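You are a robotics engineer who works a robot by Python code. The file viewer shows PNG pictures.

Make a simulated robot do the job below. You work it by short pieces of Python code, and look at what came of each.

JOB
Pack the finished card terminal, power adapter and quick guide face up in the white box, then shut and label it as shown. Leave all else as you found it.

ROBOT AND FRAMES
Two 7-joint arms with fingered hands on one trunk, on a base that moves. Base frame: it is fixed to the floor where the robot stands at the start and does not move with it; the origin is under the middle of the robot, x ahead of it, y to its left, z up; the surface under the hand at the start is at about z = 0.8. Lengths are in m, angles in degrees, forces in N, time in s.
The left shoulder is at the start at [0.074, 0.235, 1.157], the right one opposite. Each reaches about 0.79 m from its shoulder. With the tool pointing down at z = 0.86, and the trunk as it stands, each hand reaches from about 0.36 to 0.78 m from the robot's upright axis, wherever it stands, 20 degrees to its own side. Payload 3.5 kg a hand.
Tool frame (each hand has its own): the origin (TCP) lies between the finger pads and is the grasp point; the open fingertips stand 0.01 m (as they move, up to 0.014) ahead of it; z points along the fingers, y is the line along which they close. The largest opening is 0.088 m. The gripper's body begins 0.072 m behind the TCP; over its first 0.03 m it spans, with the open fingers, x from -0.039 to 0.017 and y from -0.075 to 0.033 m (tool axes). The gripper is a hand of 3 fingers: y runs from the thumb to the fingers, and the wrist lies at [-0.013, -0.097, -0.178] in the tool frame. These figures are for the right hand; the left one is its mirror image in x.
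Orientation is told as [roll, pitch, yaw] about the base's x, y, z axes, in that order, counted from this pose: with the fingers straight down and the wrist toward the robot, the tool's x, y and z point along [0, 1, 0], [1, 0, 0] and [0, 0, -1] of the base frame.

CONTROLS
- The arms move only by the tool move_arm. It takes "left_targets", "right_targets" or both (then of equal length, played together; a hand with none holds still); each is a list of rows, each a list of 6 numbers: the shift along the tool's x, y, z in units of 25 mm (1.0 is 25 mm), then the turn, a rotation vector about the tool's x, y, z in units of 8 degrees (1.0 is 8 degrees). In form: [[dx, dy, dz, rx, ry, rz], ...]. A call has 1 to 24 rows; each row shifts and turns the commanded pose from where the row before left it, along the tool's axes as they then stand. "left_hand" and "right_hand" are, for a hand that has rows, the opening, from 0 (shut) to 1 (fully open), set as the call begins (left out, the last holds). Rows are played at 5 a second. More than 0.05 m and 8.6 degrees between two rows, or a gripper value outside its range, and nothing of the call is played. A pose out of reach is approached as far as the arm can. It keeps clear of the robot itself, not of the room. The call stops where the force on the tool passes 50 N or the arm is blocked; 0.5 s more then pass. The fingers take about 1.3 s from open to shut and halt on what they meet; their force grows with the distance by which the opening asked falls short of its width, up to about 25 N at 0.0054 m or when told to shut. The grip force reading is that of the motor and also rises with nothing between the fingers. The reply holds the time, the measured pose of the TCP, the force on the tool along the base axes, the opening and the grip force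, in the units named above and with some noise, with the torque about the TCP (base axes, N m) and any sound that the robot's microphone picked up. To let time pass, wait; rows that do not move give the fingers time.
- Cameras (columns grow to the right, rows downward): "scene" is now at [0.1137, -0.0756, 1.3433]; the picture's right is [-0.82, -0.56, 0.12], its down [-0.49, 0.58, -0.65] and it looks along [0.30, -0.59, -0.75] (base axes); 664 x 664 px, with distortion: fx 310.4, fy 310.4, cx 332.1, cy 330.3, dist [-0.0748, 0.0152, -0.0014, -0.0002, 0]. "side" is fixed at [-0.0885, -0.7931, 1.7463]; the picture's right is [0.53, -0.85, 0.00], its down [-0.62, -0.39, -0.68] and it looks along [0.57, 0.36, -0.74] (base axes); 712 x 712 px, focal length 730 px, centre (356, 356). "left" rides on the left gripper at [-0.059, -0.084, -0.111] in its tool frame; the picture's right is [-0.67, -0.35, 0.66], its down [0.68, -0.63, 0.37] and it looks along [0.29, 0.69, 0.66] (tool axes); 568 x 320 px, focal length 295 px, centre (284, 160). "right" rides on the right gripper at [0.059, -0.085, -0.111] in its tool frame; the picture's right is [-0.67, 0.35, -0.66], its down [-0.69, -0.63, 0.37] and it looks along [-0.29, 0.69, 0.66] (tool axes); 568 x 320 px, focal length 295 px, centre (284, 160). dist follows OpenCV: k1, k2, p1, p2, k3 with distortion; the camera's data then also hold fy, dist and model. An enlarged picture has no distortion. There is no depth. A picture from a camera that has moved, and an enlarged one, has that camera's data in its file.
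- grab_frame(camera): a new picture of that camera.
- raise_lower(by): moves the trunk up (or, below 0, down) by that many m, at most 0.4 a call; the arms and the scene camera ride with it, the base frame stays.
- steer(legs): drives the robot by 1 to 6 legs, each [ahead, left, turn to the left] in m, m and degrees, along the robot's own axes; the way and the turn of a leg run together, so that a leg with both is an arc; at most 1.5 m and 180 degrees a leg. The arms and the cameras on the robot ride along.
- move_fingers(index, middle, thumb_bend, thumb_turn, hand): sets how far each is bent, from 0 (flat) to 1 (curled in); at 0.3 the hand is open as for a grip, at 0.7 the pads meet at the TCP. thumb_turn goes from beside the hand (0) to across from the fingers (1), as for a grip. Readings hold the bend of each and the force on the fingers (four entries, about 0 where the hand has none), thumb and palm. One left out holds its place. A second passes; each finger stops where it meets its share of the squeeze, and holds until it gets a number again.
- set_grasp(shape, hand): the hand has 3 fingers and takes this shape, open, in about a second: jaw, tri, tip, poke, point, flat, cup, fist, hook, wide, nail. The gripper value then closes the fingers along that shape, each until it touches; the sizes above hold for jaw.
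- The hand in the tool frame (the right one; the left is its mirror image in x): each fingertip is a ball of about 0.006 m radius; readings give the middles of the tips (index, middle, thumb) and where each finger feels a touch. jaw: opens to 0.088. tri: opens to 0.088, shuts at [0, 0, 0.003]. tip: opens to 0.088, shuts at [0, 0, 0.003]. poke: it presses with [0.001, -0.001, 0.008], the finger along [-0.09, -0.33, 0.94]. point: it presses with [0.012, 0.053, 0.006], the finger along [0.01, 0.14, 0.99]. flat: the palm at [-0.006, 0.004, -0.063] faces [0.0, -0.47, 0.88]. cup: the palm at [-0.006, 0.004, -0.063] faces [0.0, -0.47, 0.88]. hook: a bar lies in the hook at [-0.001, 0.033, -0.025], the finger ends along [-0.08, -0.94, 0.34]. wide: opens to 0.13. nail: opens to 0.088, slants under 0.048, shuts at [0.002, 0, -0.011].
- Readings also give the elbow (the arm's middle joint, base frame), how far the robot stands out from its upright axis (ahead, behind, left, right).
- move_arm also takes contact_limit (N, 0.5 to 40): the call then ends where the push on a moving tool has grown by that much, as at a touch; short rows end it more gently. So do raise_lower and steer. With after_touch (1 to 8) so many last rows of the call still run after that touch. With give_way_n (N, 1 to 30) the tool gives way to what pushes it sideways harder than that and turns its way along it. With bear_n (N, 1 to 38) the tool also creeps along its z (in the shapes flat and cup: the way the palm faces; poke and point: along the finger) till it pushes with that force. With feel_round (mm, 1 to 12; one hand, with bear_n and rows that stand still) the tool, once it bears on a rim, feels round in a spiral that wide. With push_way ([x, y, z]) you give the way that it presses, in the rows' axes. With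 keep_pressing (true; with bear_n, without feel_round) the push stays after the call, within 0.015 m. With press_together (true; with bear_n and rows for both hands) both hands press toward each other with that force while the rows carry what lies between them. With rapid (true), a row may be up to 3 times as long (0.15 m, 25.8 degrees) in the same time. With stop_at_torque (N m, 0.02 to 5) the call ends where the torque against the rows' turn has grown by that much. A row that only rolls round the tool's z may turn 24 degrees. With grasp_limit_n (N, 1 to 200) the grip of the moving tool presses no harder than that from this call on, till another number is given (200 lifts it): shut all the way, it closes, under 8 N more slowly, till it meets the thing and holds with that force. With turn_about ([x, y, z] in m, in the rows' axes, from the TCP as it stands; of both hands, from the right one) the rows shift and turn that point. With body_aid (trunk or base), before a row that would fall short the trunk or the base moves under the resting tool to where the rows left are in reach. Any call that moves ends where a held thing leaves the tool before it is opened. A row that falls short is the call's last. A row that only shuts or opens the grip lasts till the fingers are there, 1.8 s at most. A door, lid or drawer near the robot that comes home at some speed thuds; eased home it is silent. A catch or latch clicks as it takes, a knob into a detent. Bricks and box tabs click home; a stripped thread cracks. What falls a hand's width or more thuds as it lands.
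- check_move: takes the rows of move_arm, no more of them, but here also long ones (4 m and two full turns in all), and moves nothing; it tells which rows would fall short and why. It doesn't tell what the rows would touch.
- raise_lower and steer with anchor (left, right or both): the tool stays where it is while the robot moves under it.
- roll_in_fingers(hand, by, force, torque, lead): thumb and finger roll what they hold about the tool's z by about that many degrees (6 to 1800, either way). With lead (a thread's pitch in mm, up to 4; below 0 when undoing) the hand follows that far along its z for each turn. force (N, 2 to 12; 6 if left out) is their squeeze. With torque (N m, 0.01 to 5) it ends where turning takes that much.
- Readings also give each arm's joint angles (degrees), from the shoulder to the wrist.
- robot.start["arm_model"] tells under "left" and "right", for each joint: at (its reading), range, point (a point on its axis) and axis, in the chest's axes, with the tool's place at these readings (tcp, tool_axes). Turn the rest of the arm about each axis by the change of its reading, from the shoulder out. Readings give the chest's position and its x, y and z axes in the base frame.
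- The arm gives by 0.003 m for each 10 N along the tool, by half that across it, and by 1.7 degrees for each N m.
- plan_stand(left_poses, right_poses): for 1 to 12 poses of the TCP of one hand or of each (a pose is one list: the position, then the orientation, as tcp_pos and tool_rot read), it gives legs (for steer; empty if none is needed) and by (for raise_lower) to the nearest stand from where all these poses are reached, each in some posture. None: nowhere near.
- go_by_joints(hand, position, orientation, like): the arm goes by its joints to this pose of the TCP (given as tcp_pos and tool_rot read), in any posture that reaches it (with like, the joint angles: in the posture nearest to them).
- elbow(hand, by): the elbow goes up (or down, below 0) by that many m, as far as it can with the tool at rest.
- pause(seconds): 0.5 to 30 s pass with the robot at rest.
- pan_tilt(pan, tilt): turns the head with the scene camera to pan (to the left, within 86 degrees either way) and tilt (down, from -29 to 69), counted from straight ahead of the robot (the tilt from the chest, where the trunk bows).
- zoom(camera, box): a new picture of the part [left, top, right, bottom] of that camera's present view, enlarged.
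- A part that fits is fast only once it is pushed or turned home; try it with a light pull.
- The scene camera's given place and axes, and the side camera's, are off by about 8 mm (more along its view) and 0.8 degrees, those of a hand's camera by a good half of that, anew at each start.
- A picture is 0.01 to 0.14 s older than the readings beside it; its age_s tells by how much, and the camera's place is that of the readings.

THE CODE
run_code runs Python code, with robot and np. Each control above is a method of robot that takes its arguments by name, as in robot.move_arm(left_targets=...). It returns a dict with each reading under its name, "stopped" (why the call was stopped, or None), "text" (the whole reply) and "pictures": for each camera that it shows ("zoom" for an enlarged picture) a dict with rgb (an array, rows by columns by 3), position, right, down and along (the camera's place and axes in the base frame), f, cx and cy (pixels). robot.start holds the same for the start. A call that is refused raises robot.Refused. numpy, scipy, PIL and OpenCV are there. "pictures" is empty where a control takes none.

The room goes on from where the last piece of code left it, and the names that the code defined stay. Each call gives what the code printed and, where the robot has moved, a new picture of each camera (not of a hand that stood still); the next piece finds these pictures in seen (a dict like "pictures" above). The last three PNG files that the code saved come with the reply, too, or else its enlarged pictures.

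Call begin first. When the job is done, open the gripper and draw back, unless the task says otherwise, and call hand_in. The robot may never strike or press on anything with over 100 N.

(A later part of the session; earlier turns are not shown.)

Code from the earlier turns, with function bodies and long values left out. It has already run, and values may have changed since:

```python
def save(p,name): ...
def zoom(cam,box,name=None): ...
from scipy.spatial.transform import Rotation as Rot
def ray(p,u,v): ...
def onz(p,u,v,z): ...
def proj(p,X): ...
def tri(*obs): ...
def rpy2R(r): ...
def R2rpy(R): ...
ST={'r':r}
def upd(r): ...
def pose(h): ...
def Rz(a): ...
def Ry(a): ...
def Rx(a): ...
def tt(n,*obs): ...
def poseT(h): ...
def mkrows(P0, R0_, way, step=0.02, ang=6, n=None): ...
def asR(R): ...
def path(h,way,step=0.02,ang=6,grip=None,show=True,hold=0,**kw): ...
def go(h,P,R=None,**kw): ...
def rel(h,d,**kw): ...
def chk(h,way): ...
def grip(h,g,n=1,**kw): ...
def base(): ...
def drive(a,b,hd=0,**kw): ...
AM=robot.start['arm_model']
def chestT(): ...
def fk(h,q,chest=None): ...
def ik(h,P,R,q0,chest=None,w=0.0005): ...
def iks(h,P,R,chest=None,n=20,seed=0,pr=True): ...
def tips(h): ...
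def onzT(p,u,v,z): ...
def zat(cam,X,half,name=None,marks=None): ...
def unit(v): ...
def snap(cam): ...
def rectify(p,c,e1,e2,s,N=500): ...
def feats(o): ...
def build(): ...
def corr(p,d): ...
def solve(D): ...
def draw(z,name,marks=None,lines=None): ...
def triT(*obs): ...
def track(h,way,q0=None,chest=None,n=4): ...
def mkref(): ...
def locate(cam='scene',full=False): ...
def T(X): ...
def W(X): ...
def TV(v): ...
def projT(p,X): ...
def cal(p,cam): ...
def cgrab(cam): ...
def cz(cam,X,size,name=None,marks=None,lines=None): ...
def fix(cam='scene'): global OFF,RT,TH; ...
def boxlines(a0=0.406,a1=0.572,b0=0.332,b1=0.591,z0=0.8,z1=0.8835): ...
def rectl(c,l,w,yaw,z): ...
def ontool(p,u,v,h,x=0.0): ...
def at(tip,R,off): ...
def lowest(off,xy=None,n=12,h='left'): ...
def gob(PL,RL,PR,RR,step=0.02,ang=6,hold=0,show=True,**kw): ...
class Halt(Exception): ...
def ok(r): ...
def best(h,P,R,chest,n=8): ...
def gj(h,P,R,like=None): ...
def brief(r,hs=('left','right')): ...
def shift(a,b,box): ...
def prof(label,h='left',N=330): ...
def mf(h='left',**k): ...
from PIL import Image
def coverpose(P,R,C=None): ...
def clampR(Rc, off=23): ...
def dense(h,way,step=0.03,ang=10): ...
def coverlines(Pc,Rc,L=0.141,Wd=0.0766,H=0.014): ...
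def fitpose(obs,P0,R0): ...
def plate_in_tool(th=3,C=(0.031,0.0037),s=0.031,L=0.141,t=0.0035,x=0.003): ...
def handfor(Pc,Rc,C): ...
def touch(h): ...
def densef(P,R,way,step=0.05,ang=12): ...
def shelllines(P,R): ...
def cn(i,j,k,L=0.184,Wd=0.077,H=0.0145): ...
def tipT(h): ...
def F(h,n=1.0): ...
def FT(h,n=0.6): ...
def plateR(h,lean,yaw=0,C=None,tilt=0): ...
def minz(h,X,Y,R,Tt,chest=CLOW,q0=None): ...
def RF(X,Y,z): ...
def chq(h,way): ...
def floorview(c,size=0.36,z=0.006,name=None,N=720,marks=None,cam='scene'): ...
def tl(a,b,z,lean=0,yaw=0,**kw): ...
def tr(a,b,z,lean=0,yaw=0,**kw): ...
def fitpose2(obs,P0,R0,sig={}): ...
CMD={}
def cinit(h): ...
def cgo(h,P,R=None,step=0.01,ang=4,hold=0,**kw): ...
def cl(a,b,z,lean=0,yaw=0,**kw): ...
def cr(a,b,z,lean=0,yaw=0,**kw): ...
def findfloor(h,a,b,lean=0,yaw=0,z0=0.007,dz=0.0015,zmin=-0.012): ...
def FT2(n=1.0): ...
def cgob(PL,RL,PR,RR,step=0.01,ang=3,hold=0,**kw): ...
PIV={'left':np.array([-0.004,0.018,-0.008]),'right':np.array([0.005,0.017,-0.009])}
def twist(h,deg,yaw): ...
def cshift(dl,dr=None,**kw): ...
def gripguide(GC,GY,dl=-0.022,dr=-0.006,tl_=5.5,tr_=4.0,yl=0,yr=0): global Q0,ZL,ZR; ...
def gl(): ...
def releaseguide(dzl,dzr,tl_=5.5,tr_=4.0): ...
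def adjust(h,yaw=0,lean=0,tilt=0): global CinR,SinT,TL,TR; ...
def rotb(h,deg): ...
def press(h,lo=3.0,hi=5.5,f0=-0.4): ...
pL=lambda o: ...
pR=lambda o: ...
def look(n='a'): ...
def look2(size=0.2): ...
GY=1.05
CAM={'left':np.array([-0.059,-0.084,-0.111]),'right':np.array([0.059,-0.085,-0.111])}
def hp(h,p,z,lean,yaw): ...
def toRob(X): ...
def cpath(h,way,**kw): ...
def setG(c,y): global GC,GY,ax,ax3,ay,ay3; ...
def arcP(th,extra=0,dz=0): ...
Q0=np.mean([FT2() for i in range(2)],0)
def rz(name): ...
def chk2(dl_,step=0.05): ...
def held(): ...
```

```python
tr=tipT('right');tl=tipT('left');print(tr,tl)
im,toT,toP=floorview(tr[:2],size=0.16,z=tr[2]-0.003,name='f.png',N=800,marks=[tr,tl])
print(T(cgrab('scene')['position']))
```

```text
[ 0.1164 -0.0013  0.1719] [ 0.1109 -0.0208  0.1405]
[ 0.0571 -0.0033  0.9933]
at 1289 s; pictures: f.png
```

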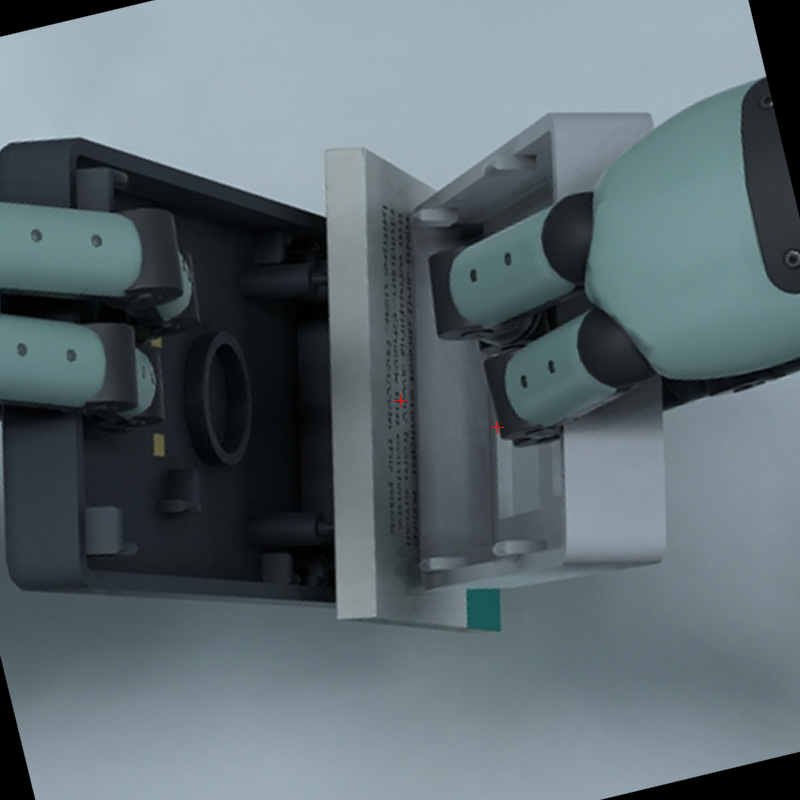

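```python
CC=tipT('right')+[0,-0.0067,-0.002];YW=1.5
def cpathb(WL,WR,**kw):
    A=[];B=[];(pl_,rl),(pr_,rr)=CMD['left'],CMD['right']
    for (P,R),(P2,R2) in zip(WL,WR):
        A+=mkrows(pl_,rl,[(P,R)],n=1);B+=mkrows(pr_,rr,[(P2,R2)],n=1);pl_,rl,pr_,rr=P,R,P2,R2
    for i in range(0,len(A),24):
        r=upd(robot.move_arm(left_targets=A[i:i+24],right_targets=B[i:i+24],**kw))
        if r['stopped']: cinit('left');cinit('right');return r
    CMD['left']=(np.array(pl_),rl);CMD['right']=(np.array(pr_),rr);return r
def trayway(dP,ddeg,untw,n=24):
    (PL,RL),(PR,RR)=CMD['left'],CMD['right'];WL=[];WR=[];dP=np.array(dP,float)
    for i in range(1,n+1):
        s=i/n;s=s*s*(3-2*s)*0.5+s*0.5
        Q=Rz(YW)@Rx(-ddeg*s)@Rz(-YW);WL.append((CC+dP*s+Q@(PL-CC),Q@RL))
        Q=Rz(YW)@Rx(-untw*s)@Rz(-YW);pv=PR+RR@PIV['right'];R2=Q@RR;WR.append((pv-R2@PIV['right']+dP*s,R2))
    return WL,WR
def chkw(h,Wy):
    P,R=poseT(h);rows=mkrows(P,R,Wy[1::2]+[Wy[-1]],0.1,25)
    r=robot.check_move(**{h+'_targets':rows[:24]});return (r['text'] if isinstance(r,dict) else r).split('\n')[0][:300]
def tray(dP,ddeg,untw,n=24,doit=True):
    global CC
    WL,WR=trayway(dP,ddeg,untw,n);a,b=chkw('left',WL[::max(1,n//24)]+[WL[-1]]),chkw('right',WR[::max(1,n//24)]+[WR[-1]]);print(a,'|',b)
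    if doit and a.startswith('every') and b.startswith('every'):
        ok(cpathb(WL,WR));CC=CC+np.array(dP);return True
tray([0.02,0,0.14],20,0.8)
print(held());rz('r1.png');brief(ST['r'])
```

```text
every row is in reach | every row is in reach
squeeze [ 0.13 -0.08] [3.8 1.2] F [[0.3, 0.9, -0.5], [0.2, -0.9, 0.7]]
True
t=1295.8 stopped=None
 l T[0.1284 0.0993 0.3706] rpyT[-13.1 -40.1 -78.5] F_T[ 0.2  0.9 -1.9] gap 0.0003 gf 12.0 ff [11.1, 0.0, 0.0, 0.1, 12.7, 0.0] J[ 38  36 -38  72 147 -78 -86]
 r T[ 0.1382 -0.0579  0.4136] rpyT[ 5.6 -2.9 98. ] F_T[-0.2 -1.3  0.4] gap 0.0014 gf 10.9 ff [8.6, 1.9, 0.0, 0.0, 11.6, 0.0] J[ 34  43 -43 116  73 -65 -16]
at 1296 s; pictures: scene, right, left, side, r1.png
```

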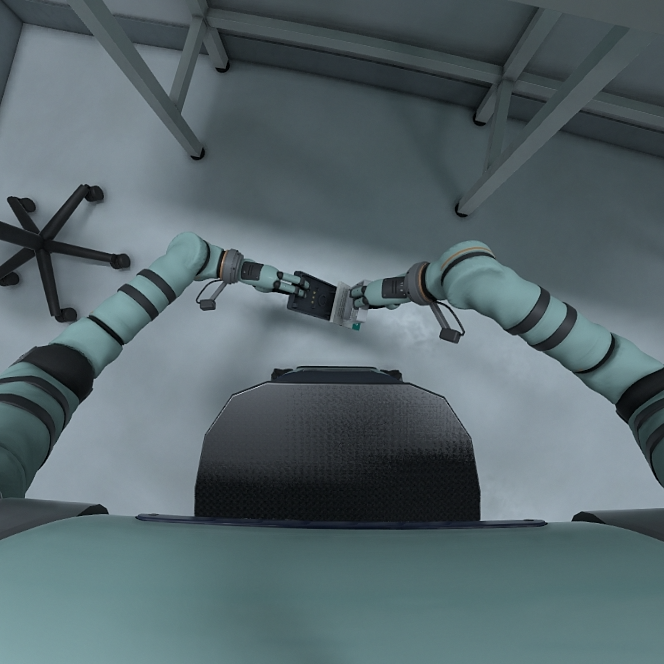

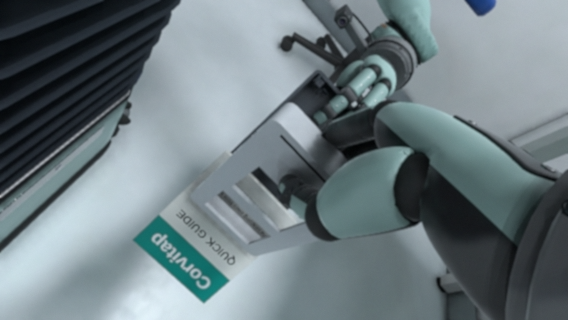

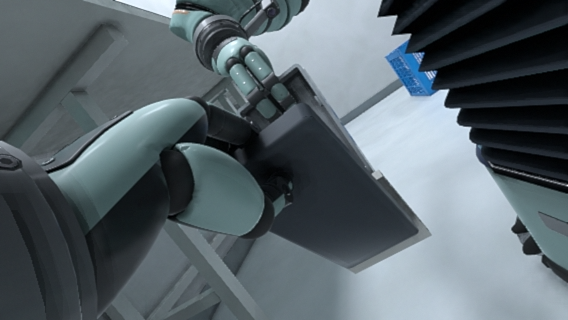

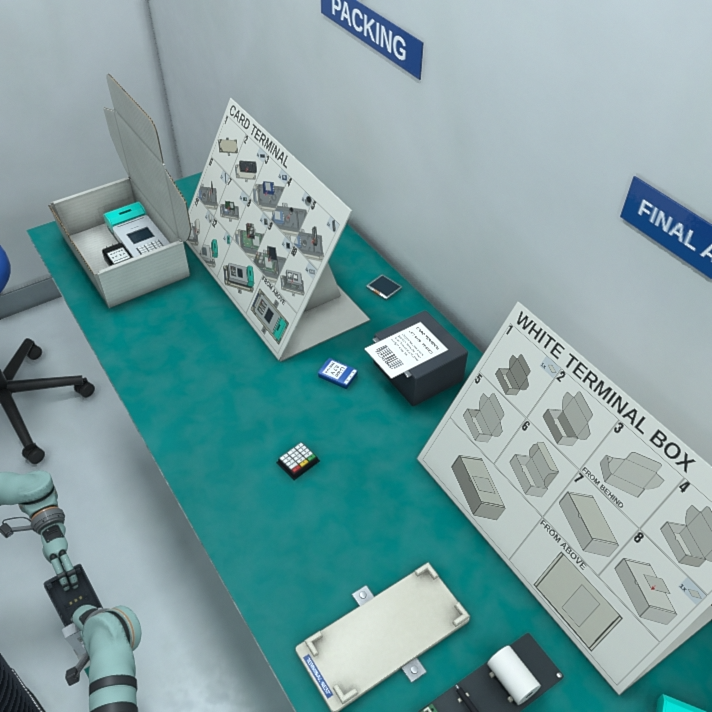

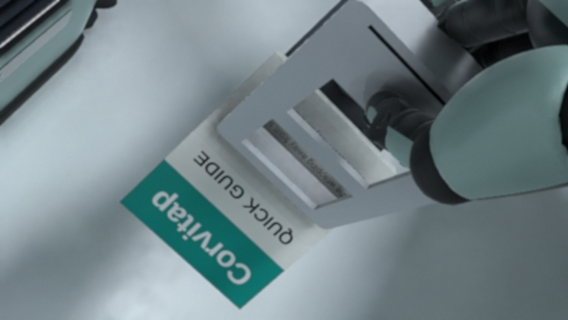

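```python
print(AM['left']['range'],AM['right']['range'])
ok(cgob(*twist('left',1.0,GY),*twist('right',0.8,GY),ang=1));print(held())
def lz(name): 
    z=zoom('left',[300,120,480,300]);Image.fromarray(np.asarray(z['rgb']).astype(np.uint8)).save(name)
def rlift(by):
    global CC
    b0={h:poseT(h) for h in ('left','right')}
    r=upd(robot.raise_lower(by=by,contact_limit=15));brief(r);print(r['trunk travel left (down, up)'])
    d={h:poseT(h)[0]-b0[h][0] for h in b0};print(d,[np.degrees(Rot.from_matrix(poseT(h)[1]@b0[h][1].T).as_rotvec()).round(1) for h in b0])
    CC=CC+d['right'];cinit('left');cinit('right');return r
lz('l0.png');rlift(0.12);print(held());lz('l1.png');rz('r1.png');0
```

```text
[[-66.0, 170.0], [-23.0, 147.0], [-147.0, 147.0], [2.0, 144.0], [-164.0, 164.0], [-164.0, 164.0], [-172.0, 172.0]] [[-66.0, 170.0], [-23.0, 147.0], [-147.0, 147.0], [2.0, 144.0], [-164.0, 164.0], [-164.0, 164.0], [-172.0, 172.0]]
squeeze [ 0.19 -0.13] [5.  1.9] F [[0.5, 2.8, -0.8], [0.1, -0.8, -0.1]]
True
t=1305.0 stopped=None
 l T[0.13   0.0983 0.4886] rpyT[-13.1 -41.2 -78.6] F_T[-1.  1. -2.] gap 0.0004 gf 12.5 ff [11.2, 0.0, 0.1, 0.1, 13.0, 0.0] J[  39   13  -12   32  133 -108  -85]
 r T[ 0.1371 -0.058   0.5307] rpyT[ 5.3 -3.7 98.1] F_T[-0.2 -1.4 -0.2] gap 0.0014 gf 11.2 ff [8.6, 2.0, 0.1, 0.1, 11.6, 0.0] J[ 40  43 -62  98  84 -47 -28]
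[-0.12, 0.335]
{'left': array([0.0013, 0.0001, 0.1187]), 'right': array([-0.0012, -0.0023,  0.12  ])} [array([0., 0., 0.]), array([-0. ,  0.1,  0. ])]
squeeze [ 0.16 -0.06] [3.8 1.2] F [[0.0, 1.1, 0.8], [0.8, -1.1, 1.1]]
True
at 1306 s; pictures: scene, right, left, side, l0.png, l1.png, r1.png
```

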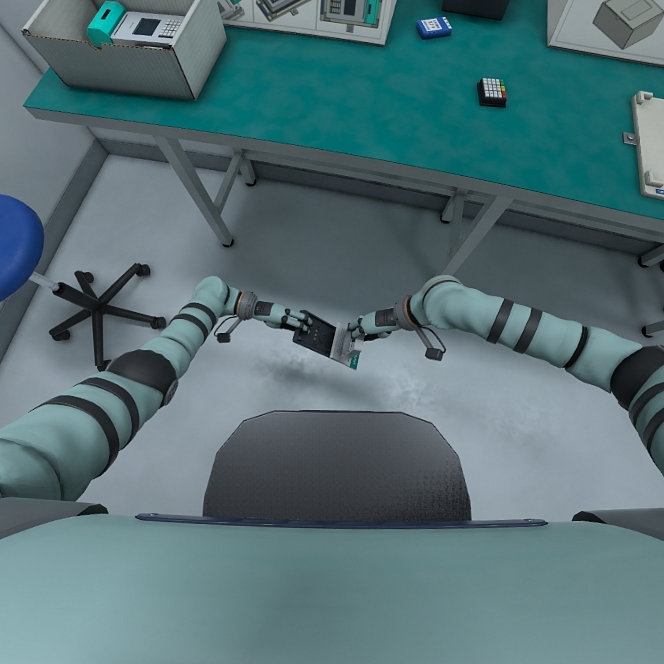

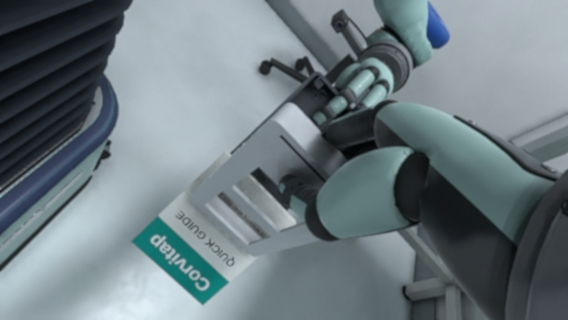

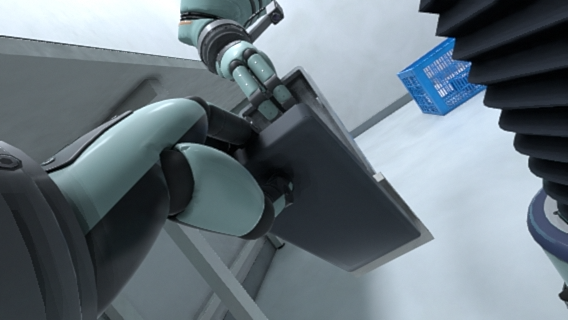

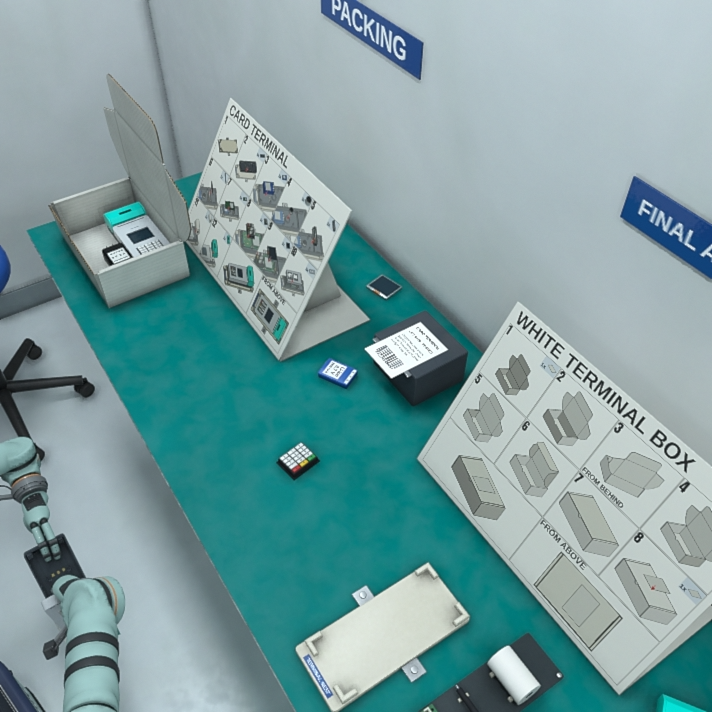

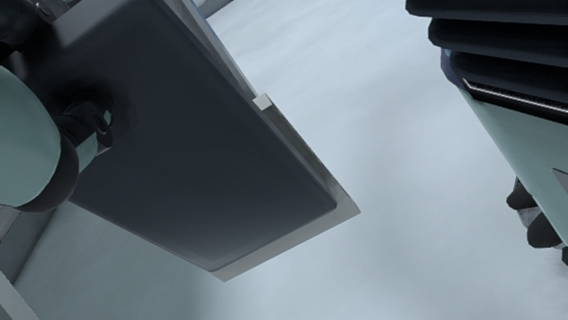

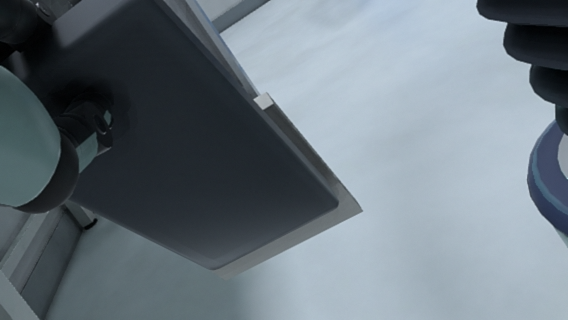

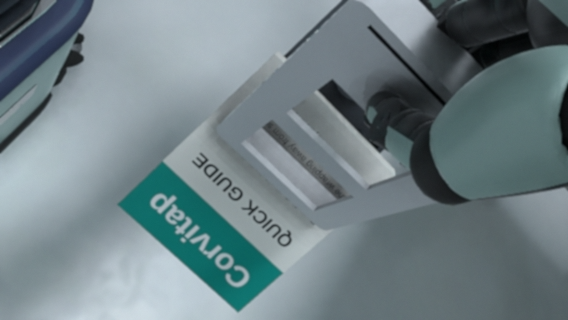

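```python
ok(cgo('right',CMD['right'][0]+[0.001,0.003,-0.001]));print(held())
tray([0.0,0,0.18],15,0.3)
print(held());lz('l1.png');rz('r1.png');brief(ST['r']);print(CC)
```

```text
squeeze [ 0.22 -0.15] [5.2 2.3] F [[0.4, 2.2, 0.2], [0.4, -0.3, 0.7]]
True
every row is in reach | every row is in reach
squeeze [ 0.18 -0.06] [5.4 0.4] F [[-0.1, 0.6, -0.0], [0.7, -0.7, 1.6]]
False
t=1313.3 stopped=None
 l T[0.1284 0.1072 0.6397] rpyT[-17.6 -55.6 -75. ] F_T[-0.2  0.6 -1.4] gap 0.0009 gf 13.5 ff [12.3, 0.2, 0.0, 0.1, 14.3, 0.0] J[  27   22  -11   72  153 -112  -56]
 r T[ 0.1367 -0.0543  0.7085] rpyT[ 5.3 -3.7 98. ] F_T[ 0.3 -1.2  1.3] gap 0.0013 gf 10.4 ff [7.8, 2.1, 0.1, 0.0, 10.8, 0.1] J[ 54  57 -57 126  90 -61   3]
[ 0.1351 -0.0103  0.6099]
at 1313 s; pictures: scene, right, left, side, l1.png, r1.png
```

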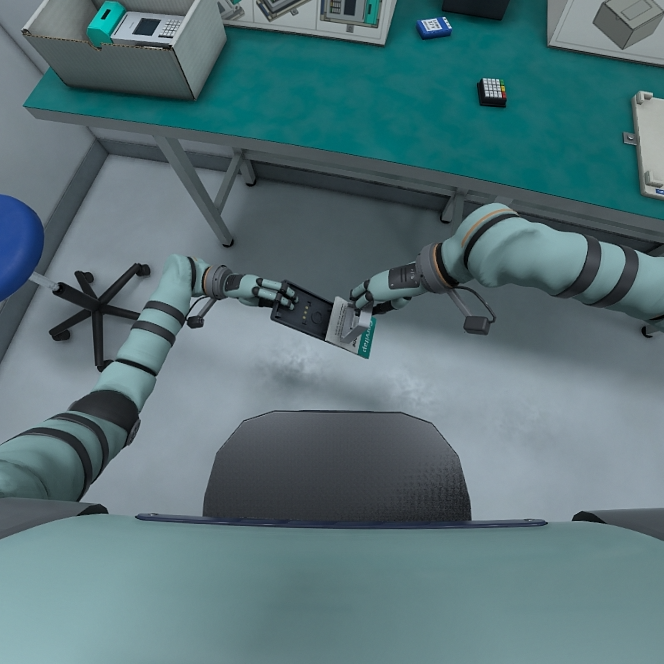

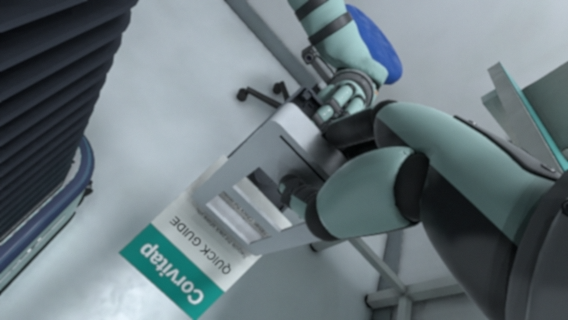

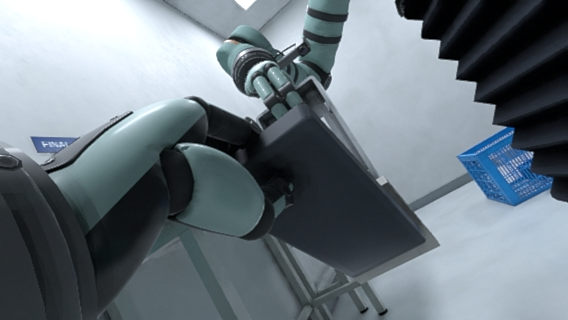

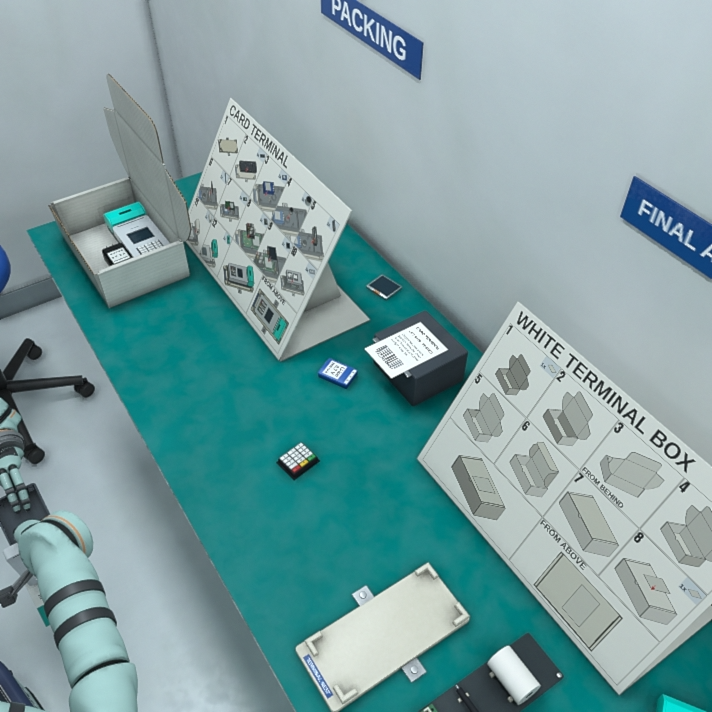

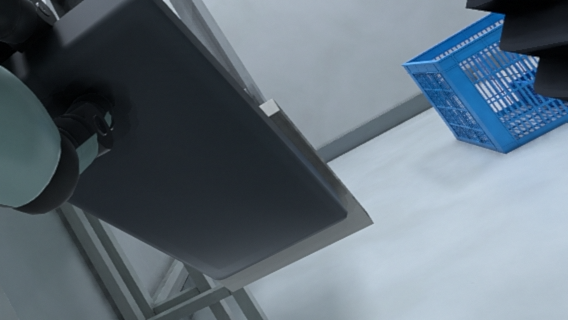

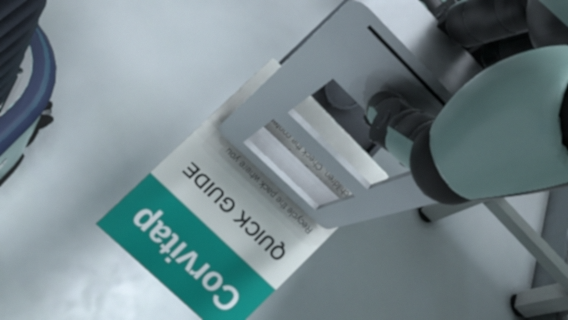

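```python
def held():
    q=FT2(0.6)-Q0;print('squeeze',q[:,3].round(2),q[:,6].round(1),'F',q[:,:3].round(1).tolist());return q[0,6]>3.0
rlift(0.16);print(held())
if held(): rlift(0.15)
print(held());lz('l1.png');rz('r1.png');print(CC,T(ST['r']['left_elbow']),T(ST['r']['right_elbow']))
```

```text
t=1323.8 stopped=None
 l T[0.1285 0.1092 0.8005] rpyT[-17.6 -55.7 -75. ] F_T[-0.5  1.5 -2.2] gap 0.0007 gf 12.9 ff [12.0, 0.0, 0.0, 0.1, 14.1, 0.1] J[  32   15  -10   42  154 -123  -60]
 r T[ 0.1376 -0.0537  0.8703] rpyT[ 5.4 -3.7 98. ] F_T[-0.1 -1.5  0.2] gap 0.0013 gf 10.9 ff [8.1, 2.2, 0.0, 0.1, 11.1, 0.0] J[ 53  52 -66 110 100 -54 -12]
[-0.28, 0.175]
{'left': array([0.0001, 0.0019, 0.1608]), 'right': array([0.0009, 0.0006, 0.1618])} [array([-0.1, -0. ,  0. ]), array([-0. ,  0.1,  0. ])]
squeeze [ 0.15 -0.09] [5.1 0.8] F [[0.6, 0.6, -1.0], [0.5, -0.1, 0.5]]
True
squeeze [ 0.18 -0.07] [5.  0.7] F [[-0.1, 0.9, -0.3], [0.5, -1.3, 0.9]]
t=1333.2 stopped=None
 l T[0.1293 0.109  0.9218] rpyT[-17.6 -55.7 -75. ] F_T[-0.3  0.9 -1.7] gap 0.0006 gf 12.3 ff [11.5, 0.0, 0.0, 0.1, 13.2, 0.1] J[  43   12  -14   12  161 -131  -70]
 r T[ 0.1375 -0.0544  0.9934] rpyT[ 5.3 -3.4 98. ] F_T[-0.3 -0.9 -0.3] gap 0.0013 gf 10.2 ff [7.8, 2.2, 0.1, 0.0, 10.7, 0.0] J[ 51  49 -68 104 104 -55 -16]
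  >> left hand out of reach, approached as far as the arm can: row 1
[-0.402, 0.053]
{'left': array([ 0.0008, -0.0002,  0.1212]), 'right': array([-0.0001, -0.0007,  0.123 ])} [array([0., 0., 0.]), array([-0.3, -0.1, -0. ])]
squeeze [ 0.11 -0.08] [4.4 0.4] F [[-0.3, 0.5, -0.8], [0.1, -0.2, 0.8]]
True
[ 0.136  -0.0104  0.8947] [-0.0613  0.241   1.1264] [ 0.0891 -0.4251  1.2166]
at 1334 s; pictures: scene, right, left, side, l1.png, r1.png
```

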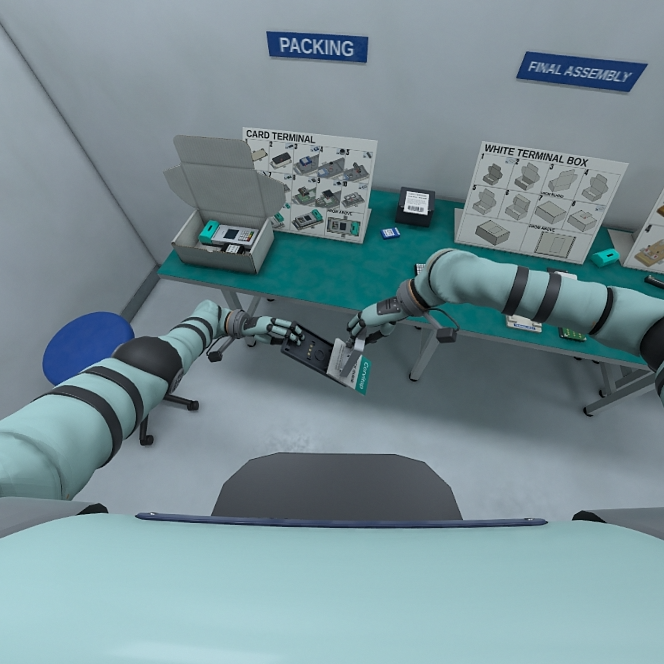

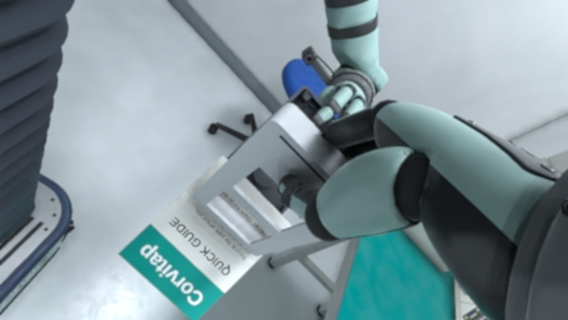

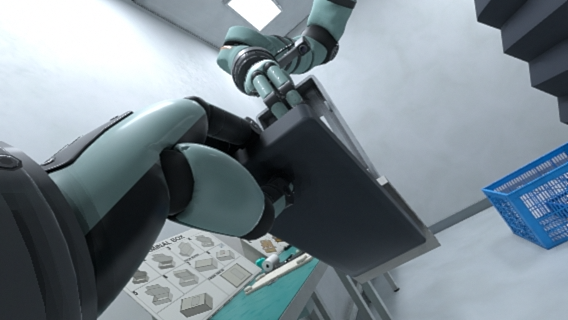

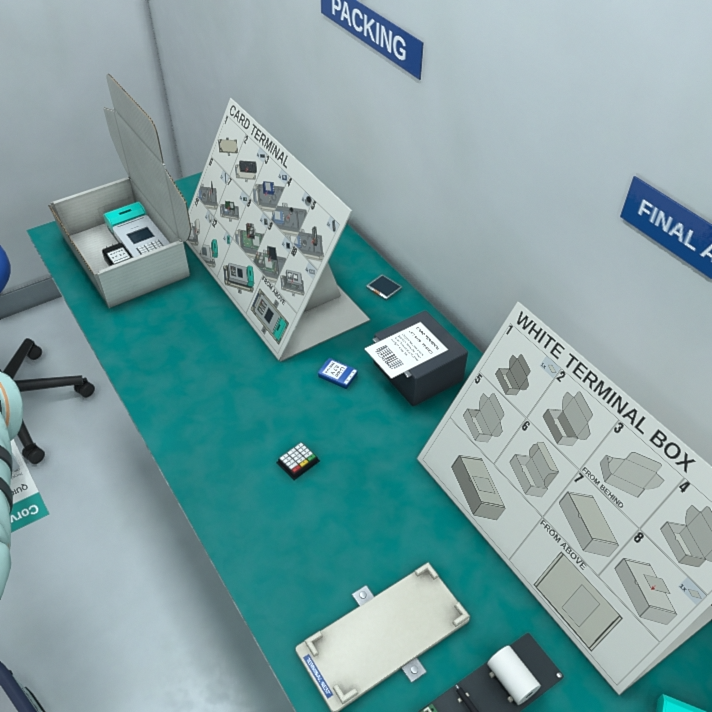

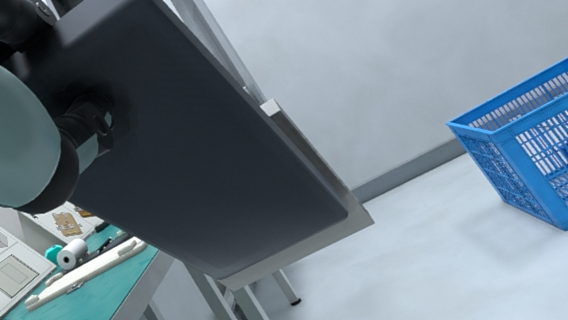

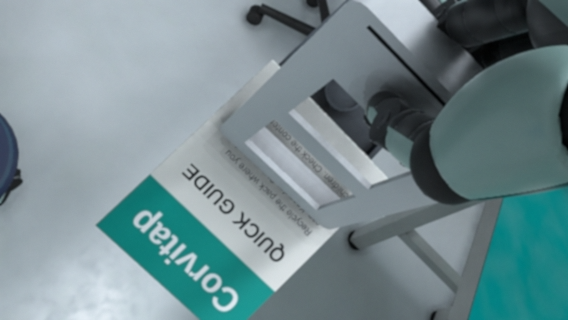

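```python
upd(robot.pan_tilt(pan=0,tilt=45))
old={h:(W(CMD[h][0])) for h in CMD};CCw=W(CC)
fix();cinit('left');cinit('right');CC=T(CCw);print(CC,base())
p=cgrab('scene')
for h in ('left','right'):
    P,R=poseT(h);sx=1 if h=='right' else -1
    print(h,'TCP',P-CC,'wrist',P+R@[-0.013*sx,-0.097,-0.178]-CC,'cam',P+R@CAM[h]-CC)
print(chestT())
```

```text
world->odo shift [ 0.001   0.0015 -0.001 ] turn -0.01 n [429, 724] rms 0.13
[ 0.135  -0.0118  0.8947] (array([-0.244 , -0.0785]), np.float64(12.821591471379753))
left TCP [-0.0067  0.1193  0.0272] wrist [0.0076 0.3215 0.0405] cam [-0.0673  0.2578  0.0275]
right TCP [ 0.0016 -0.0441  0.0989] wrist [ 0.0457 -0.1462  0.2689] cam [-0.0336 -0.1417  0.2097]
(array([-0.2667, -0.0836,  1.3261]), array([[ 0.9748, -0.223 ,  0.0111],
       [ 0.223 ,  0.9748,  0.0023],
       [-0.0113,  0.0002,  0.9999]]))
at 1335 s; pictures: scene, side, 2026_zoom.png, 2027_zoom.png
```

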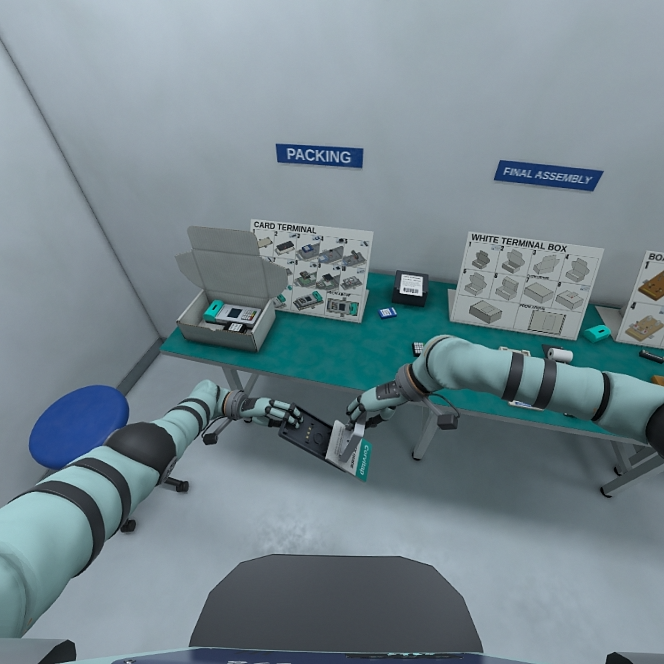

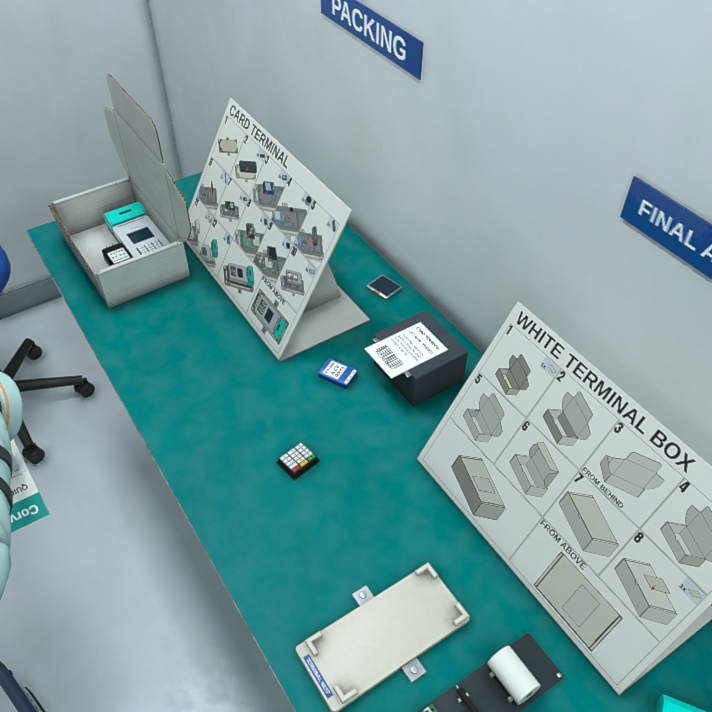

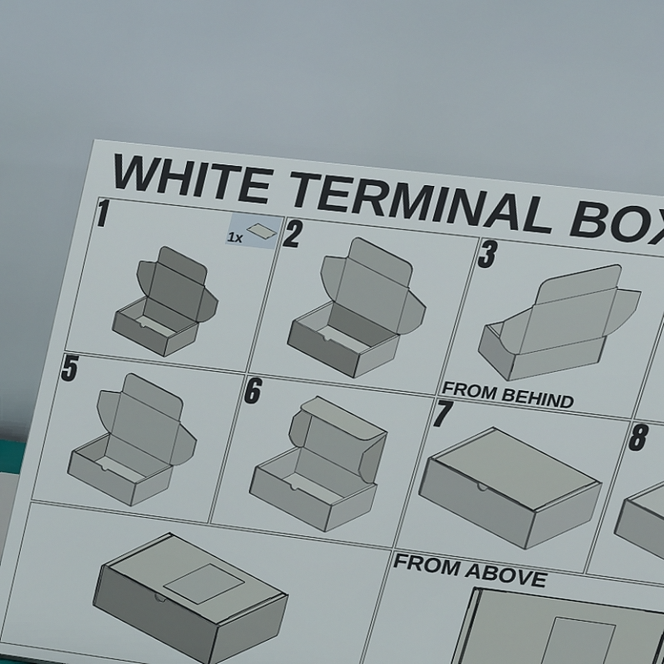

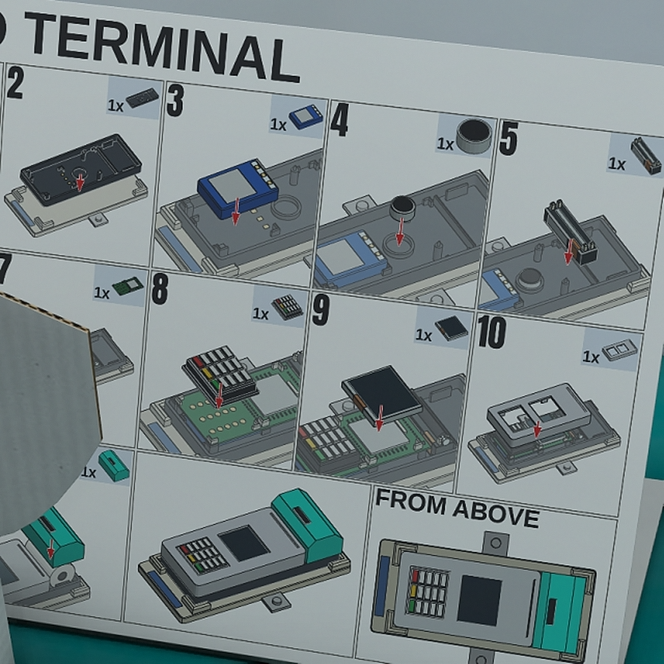

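```python
p=cgrab('scene')
print('wall',onzT(p,160,356,0),onzT(p,128,393,0),'stool',onzT(p,128,410,0.6),onzT(p,187,487,0.02),onzT(p,130,528,0.02))
cp0,cR0=chestT();b0,h0=base()
relL=(CMD['left'][0]-CC,CMD['left'][1]);relR=(CMD['right'][0]-CC,CMD['right'][1])
def chestat(a,b,hd,z):
    Q=Rz(hd);return np.array([a,b,z])+Q@[-0.023,0,0],Q
qL=np.array(ST['r']['left_joint angles']);qR=np.array(ST['r']['right_joint angles'])
for (a,b,hd,z) in [(0.05,0.33,13,1.2),(0.05,0.33,13,1.12),(0.05,0.33,25,1.2),(0.05,0.3,25,1.15),(0.0,0.3,20,1.15)]:
    for yaw in (0,10):
        ch=chestat(a,b,hd,z);out=[]
        for C in ([0.505,0.445,0.96],[0.505,0.445,0.887]):
            for h,rel_,q0 in (('left',relL,qL),('right',relR,qR)):
                P=np.array(C)+Rz(yaw)@rel_[0];q,e=ik(h,P,Rz(yaw)@rel_[1],q0,ch);out.append(f"{h[0]} {np.round(q).astype(int)} e{e:.3f}")
        print((a,b,hd,z),yaw,*out,sep=' | ')
```

```text
wall [0.8386 1.37   0.    ] [0.5328 1.3828 0.    ] stool [0.202  0.7714 0.6   ] [0.1462 0.7267 0.02  ] [-0.0791  0.8786  0.02  ]
(0.05, 0.33, 13, 1.2) | 0 | l [  45   21   -5   44  162 -127  -35] e0.000 | r [ 73  45 -58  90 129 -77  -8] e0.000 | l [  55   17   -3   11  160 -138  -51] e0.039 | r [ 68  43 -63  88 124 -69 -15] e0.000
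(0.05, 0.33, 13, 1.2) | 10 | l [  32   21   -2   68  150 -108  -36] e0.000 | r [ 76  41 -60  81 139 -84 -19] e0.000 | l [  33   21   -8   53  154 -110  -50] e0.000 | r [ 69  39 -62  80 133 -79 -26] e0.000
(0.05, 0.33, 13, 1.12) | 0 | l [  46   22   -1   58  160 -122  -23] e0.000 | r [ 81  46 -55  87 138 -85  -2] e0.000 | l [  45   21   -5   46  162 -126  -34] e0.000 | r [ 74  45 -58  90 130 -77  -7] e0.000
(0.05, 0.33, 13, 1.12) | 10 | l [ 35  30  -7  78 153 -97 -32] e0.000 | r [ 83  42 -56  79 146 -93 -12] e0.000 | l [  32   21    0   69  149 -108  -35] e0.000 | r [ 76  41 -58  81 139 -86 -18] e0.000
(0.05, 0.33, 25, 1.2) | 0 | l [  66    9  -10   11  162 -134  -46] e0.148 | r [ 66  63 -56 104 128 -71  -3] e0.000 | l [  60    9  -19   11  162 -126  -58] e0.355 | r [ 59  60 -58 102 120 -64  -9] e0.000
(0.05, 0.33, 25, 1.2) | 10 | l [  48   14  -15   47  156 -111  -44] e0.000 | r [ 68  60 -57  96 137 -78 -15] e0.000 | l [  58    8   -9   11  155 -125  -60] e0.016 | r [ 61  57 -59  95 130 -72 -22] e0.000
(0.05, 0.3, 25, 1.15) | 0 | l [  70   12   -1   11  162 -142  -35] e0.116 | r [ 74  59 -55  99 131 -76   3] e0.000 | l [  64   11   -9   11  160 -134  -48] e0.287 | r [ 68  58 -60 100 123 -67  -4] e0.000
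(0.05, 0.3, 25, 1.15) | 10 | l [  50   17  -10   50  157 -114  -35] e0.000 | r [ 76  56 -56  91 140 -83  -9] e0.000 | l [  53   15  -14   30  161 -121  -48] e0.000 | r [ 68  54 -59  92 133 -75 -16] e0.000
(0.0, 0.3, 20, 1.15) | 0 | l [  70   16   -7   11  162 -132  -42] e0.292 | r [ 80  48 -59  79 137 -82  -9] e0.000 | l [  64   15  -10   11  158 -126  -53] e0.454 | r [ 73  47 -62  80 132 -73 -15] e0.000
(0.0, 0.3, 20, 1.15) | 10 | l [  58   20  -12   32  162 -117  -42] e0.000 | r [ 83  45 -62  69 148 -89 -21] e0.000 | l [  62   15   -6   11  156 -124  -54] e0.099 | r [ 73  42 -59  71 139 -85 -25] e0.000
at 1335 s; pictures: none, as the robot has not moved
```

```python
for (a,b,hd,z) in [(0.05,0.33,0,1.2),(0.05,0.35,0,1.2),(0.07,0.35,0,1.2),(0.05,0.35,-5,1.2),(0.05,0.35,0,1.15),(0.05,0.35,5,1.17)]:
    ch=chestat(a,b,hd,z);out=[]
    for C in ([0.505,0.445,0.97],[0.505,0.445,0.887],[0.505,0.52,0.89]):
        for h,rel_,q0 in (('left',relL,qL),('right',relR,qR)):
            if h=='right' and C[1]>0.5: continue
            P=np.array(C)+rel_[0];q,e=ik(h,P,rel_[1],q0,ch);out.append(f"{h[0]} {np.round(q).astype(int)} e{e:.3f}")
    print((a,b,hd,z),*out,sep=' | ')
cz('scene',[0.49,0.46,0.86],0.4,'b.png');0
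```

```text
(0.05, 0.33, 0, 1.2) | l [  29   21   21   69  157 -134  -16] e0.000 | r [ 80  25 -57  72 133 -86 -13] e0.000 | l [  28   26    6   52  161 -128  -39] e0.000 | r [ 73  22 -61  70 126 -79 -21] e0.000 | l [  50   34   22    4  162 -162  -35] e0.127
(0.05, 0.35, 0, 1.2) | l [  27   22   16   71  154 -126  -21] e0.000 | r [ 79  28 -57  75 134 -86 -14] e0.000 | l [  27   27    1   55  160 -120  -43] e0.000 | r [ 72  26 -62  73 128 -78 -22] e0.000 | l [  50   32   21    4  162 -162  -35] e0.147
(0.07, 0.35, 0, 1.2) | l [  24   21   16   78  155 -124  -20] e0.000 | r [ 78  30 -57  81 132 -85 -10] e0.000 | l [  22   25    5   63  158 -121  -40] e0.000 | r [ 70  27 -60  80 124 -78 -17] e0.000 | l [  49   32   21    4  162 -162  -36] e0.311
(0.05, 0.35, -5, 1.2) | l [  23   19   26   77  155 -132  -13] e0.000 | r [ 81  20 -56  67 135 -90 -17] e0.000 | l [  22   20   22   62  154 -133  -30] e0.000 | r [ 75  18 -61  65 129 -82 -25] e0.000 | l [  46   36   25    4  162 -162  -36] e0.313
(0.05, 0.35, 0, 1.15) | l [  31   18   23   78  154 -130   -8] e0.000 | r [ 84  29 -56  73 139 -90 -10] e0.000 | l [  26   27    5   66  158 -118  -34] e0.000 | r [ 76  27 -58  75 131 -84 -16] e0.000 | l [  31   25   25   57  162 -146  -15] e0.090
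(0.05, 0.35, 5, 1.17) | l [  33   25    4   69  157 -117  -26] e0.000 | r [ 80  37 -57  81 136 -85  -9] e0.000 | l [  33   26   -5   54  161 -118  -42] e0.000 | r [ 73  35 -61  81 129 -77 -17] e0.000 | l [  41   22   26   39  162 -157  -17] e0.030
at 1335 s; pictures: b.png
```

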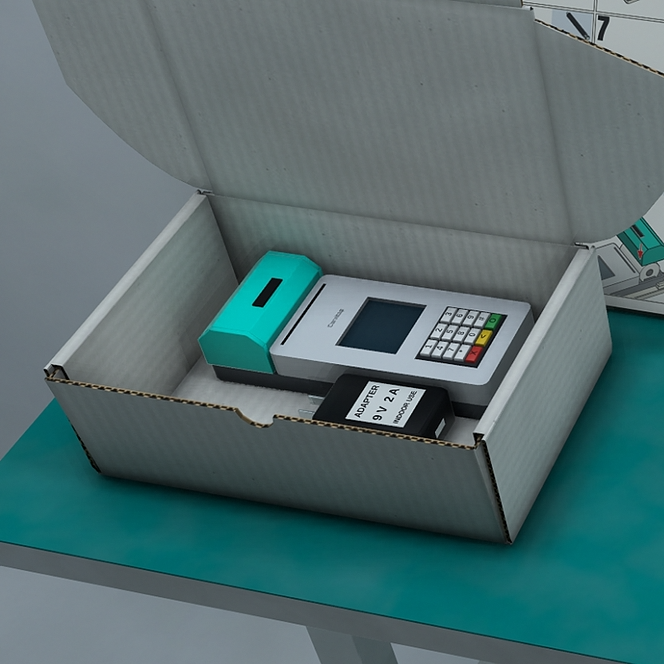

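```python
def trayway(dP,ddeg,untw,n=24,dyaw=0):
    (PL,RL),(PR,RR)=CMD['left'],CMD['right'];WL=[];WR=[];dP=np.array(dP,float)
    for i in range(1,n+1):
        s=i/n;s=s*s*(3-2*s)*0.5+s*0.5;Y=Rz(dyaw*s)
        Q=Y@Rz(YW)@Rx(-ddeg*s)@Rz(-YW);WL.append((CC+dP*s+Q@(PL-CC),Q@RL))
        Q=Rz(YW)@Rx(-untw*s)@Rz(-YW);pv=PR+RR@PIV['right'];R2=Q@RR;P2=pv-R2@PIV['right'];WR.append((CC+dP*s+Y@(P2-CC),Y@R2))
    return WL,WR
def tray(dP,ddeg=0,untw=0,n=24,dyaw=0,doit=True):
    global CC,YW
    WL,WR=trayway(dP,ddeg,untw,n,dyaw);a,b=chkw('left',WL[::max(1,n//24)]+[WL[-1]]),chkw('right',WR[::max(1,n//24)]+[WR[-1]]);print(a,'|',b)
    if doit and a.startswith('every') and b.startswith('every'):
        ok(cpathb(WL,WR));CC=CC+np.array(dP);YW+=dyaw;return True
def cdrive(a,b,hd,**kw):
    global CC,YW
    P,R=poseT('right');c=R.T@(CC-P);h0=base()[1]
    r=drive(a,b,hd,**kw);P,R=poseT('right');CC=P+R@c;YW+=base()[1]-h0;cinit('left');cinit('right');return r
ok(cgo('right',CMD['right'][0]+[0,0.001,-0.0015]));print(held())
if tray([0,0,0.04],-3,0,n=16) and held():
    cdrive(0.065,-0.19,base()[1]);print(held(),CC)
lz('l1.png');rz('r1.png');0
```

```text
squeeze [ 0.2  -0.03] [4.6 0.5] F [[0.1, 2.1, 0.3], [0.6, -0.9, 1.7]]
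True
every row is in reach | every row is in reach
squeeze [ 0.19 -0.1 ] [4.4 0.4] F [[-0.6, 0.5, 0.1], [0.4, -0.6, 0.7]]
base (array([ 0.0682, -0.1837]), np.float64(13.021591471379754)) [0.521, 0.259, 0.362, 0.483]
t=1350.2 stopped=None
 l T[0.4417 0.     0.9684] rpyT[-16.8 -52.8 -75.8] F_T[-0.2  1.1 -1.4] gap 0.0004 gf 11.8 ff [11.0, 0.0, 0.0, 0.0, 13.1, 0.0] J[  28   15   -9   52  150 -120  -52]
 r T[ 0.4497 -0.158   1.0303] rpyT[ 5.5 -3.5 98. ] F_T[ 0.9 -1.1 -0.1] gap 0.0013 gf 10.3 ff [8.0, 2.0, 0.1, 0.0, 10.9, 0.1] J[ 55  51 -66 108 107 -57 -12]
squeeze [ 0.17 -0.05] [4.1 0.5] F [[0.3, 0.8, -0.5], [0.1, -0.1, 1.4]]
True [ 0.447  -0.1165  0.934 ]
at 1351 s; pictures: scene, right, left, side, l1.png, r1.png
```

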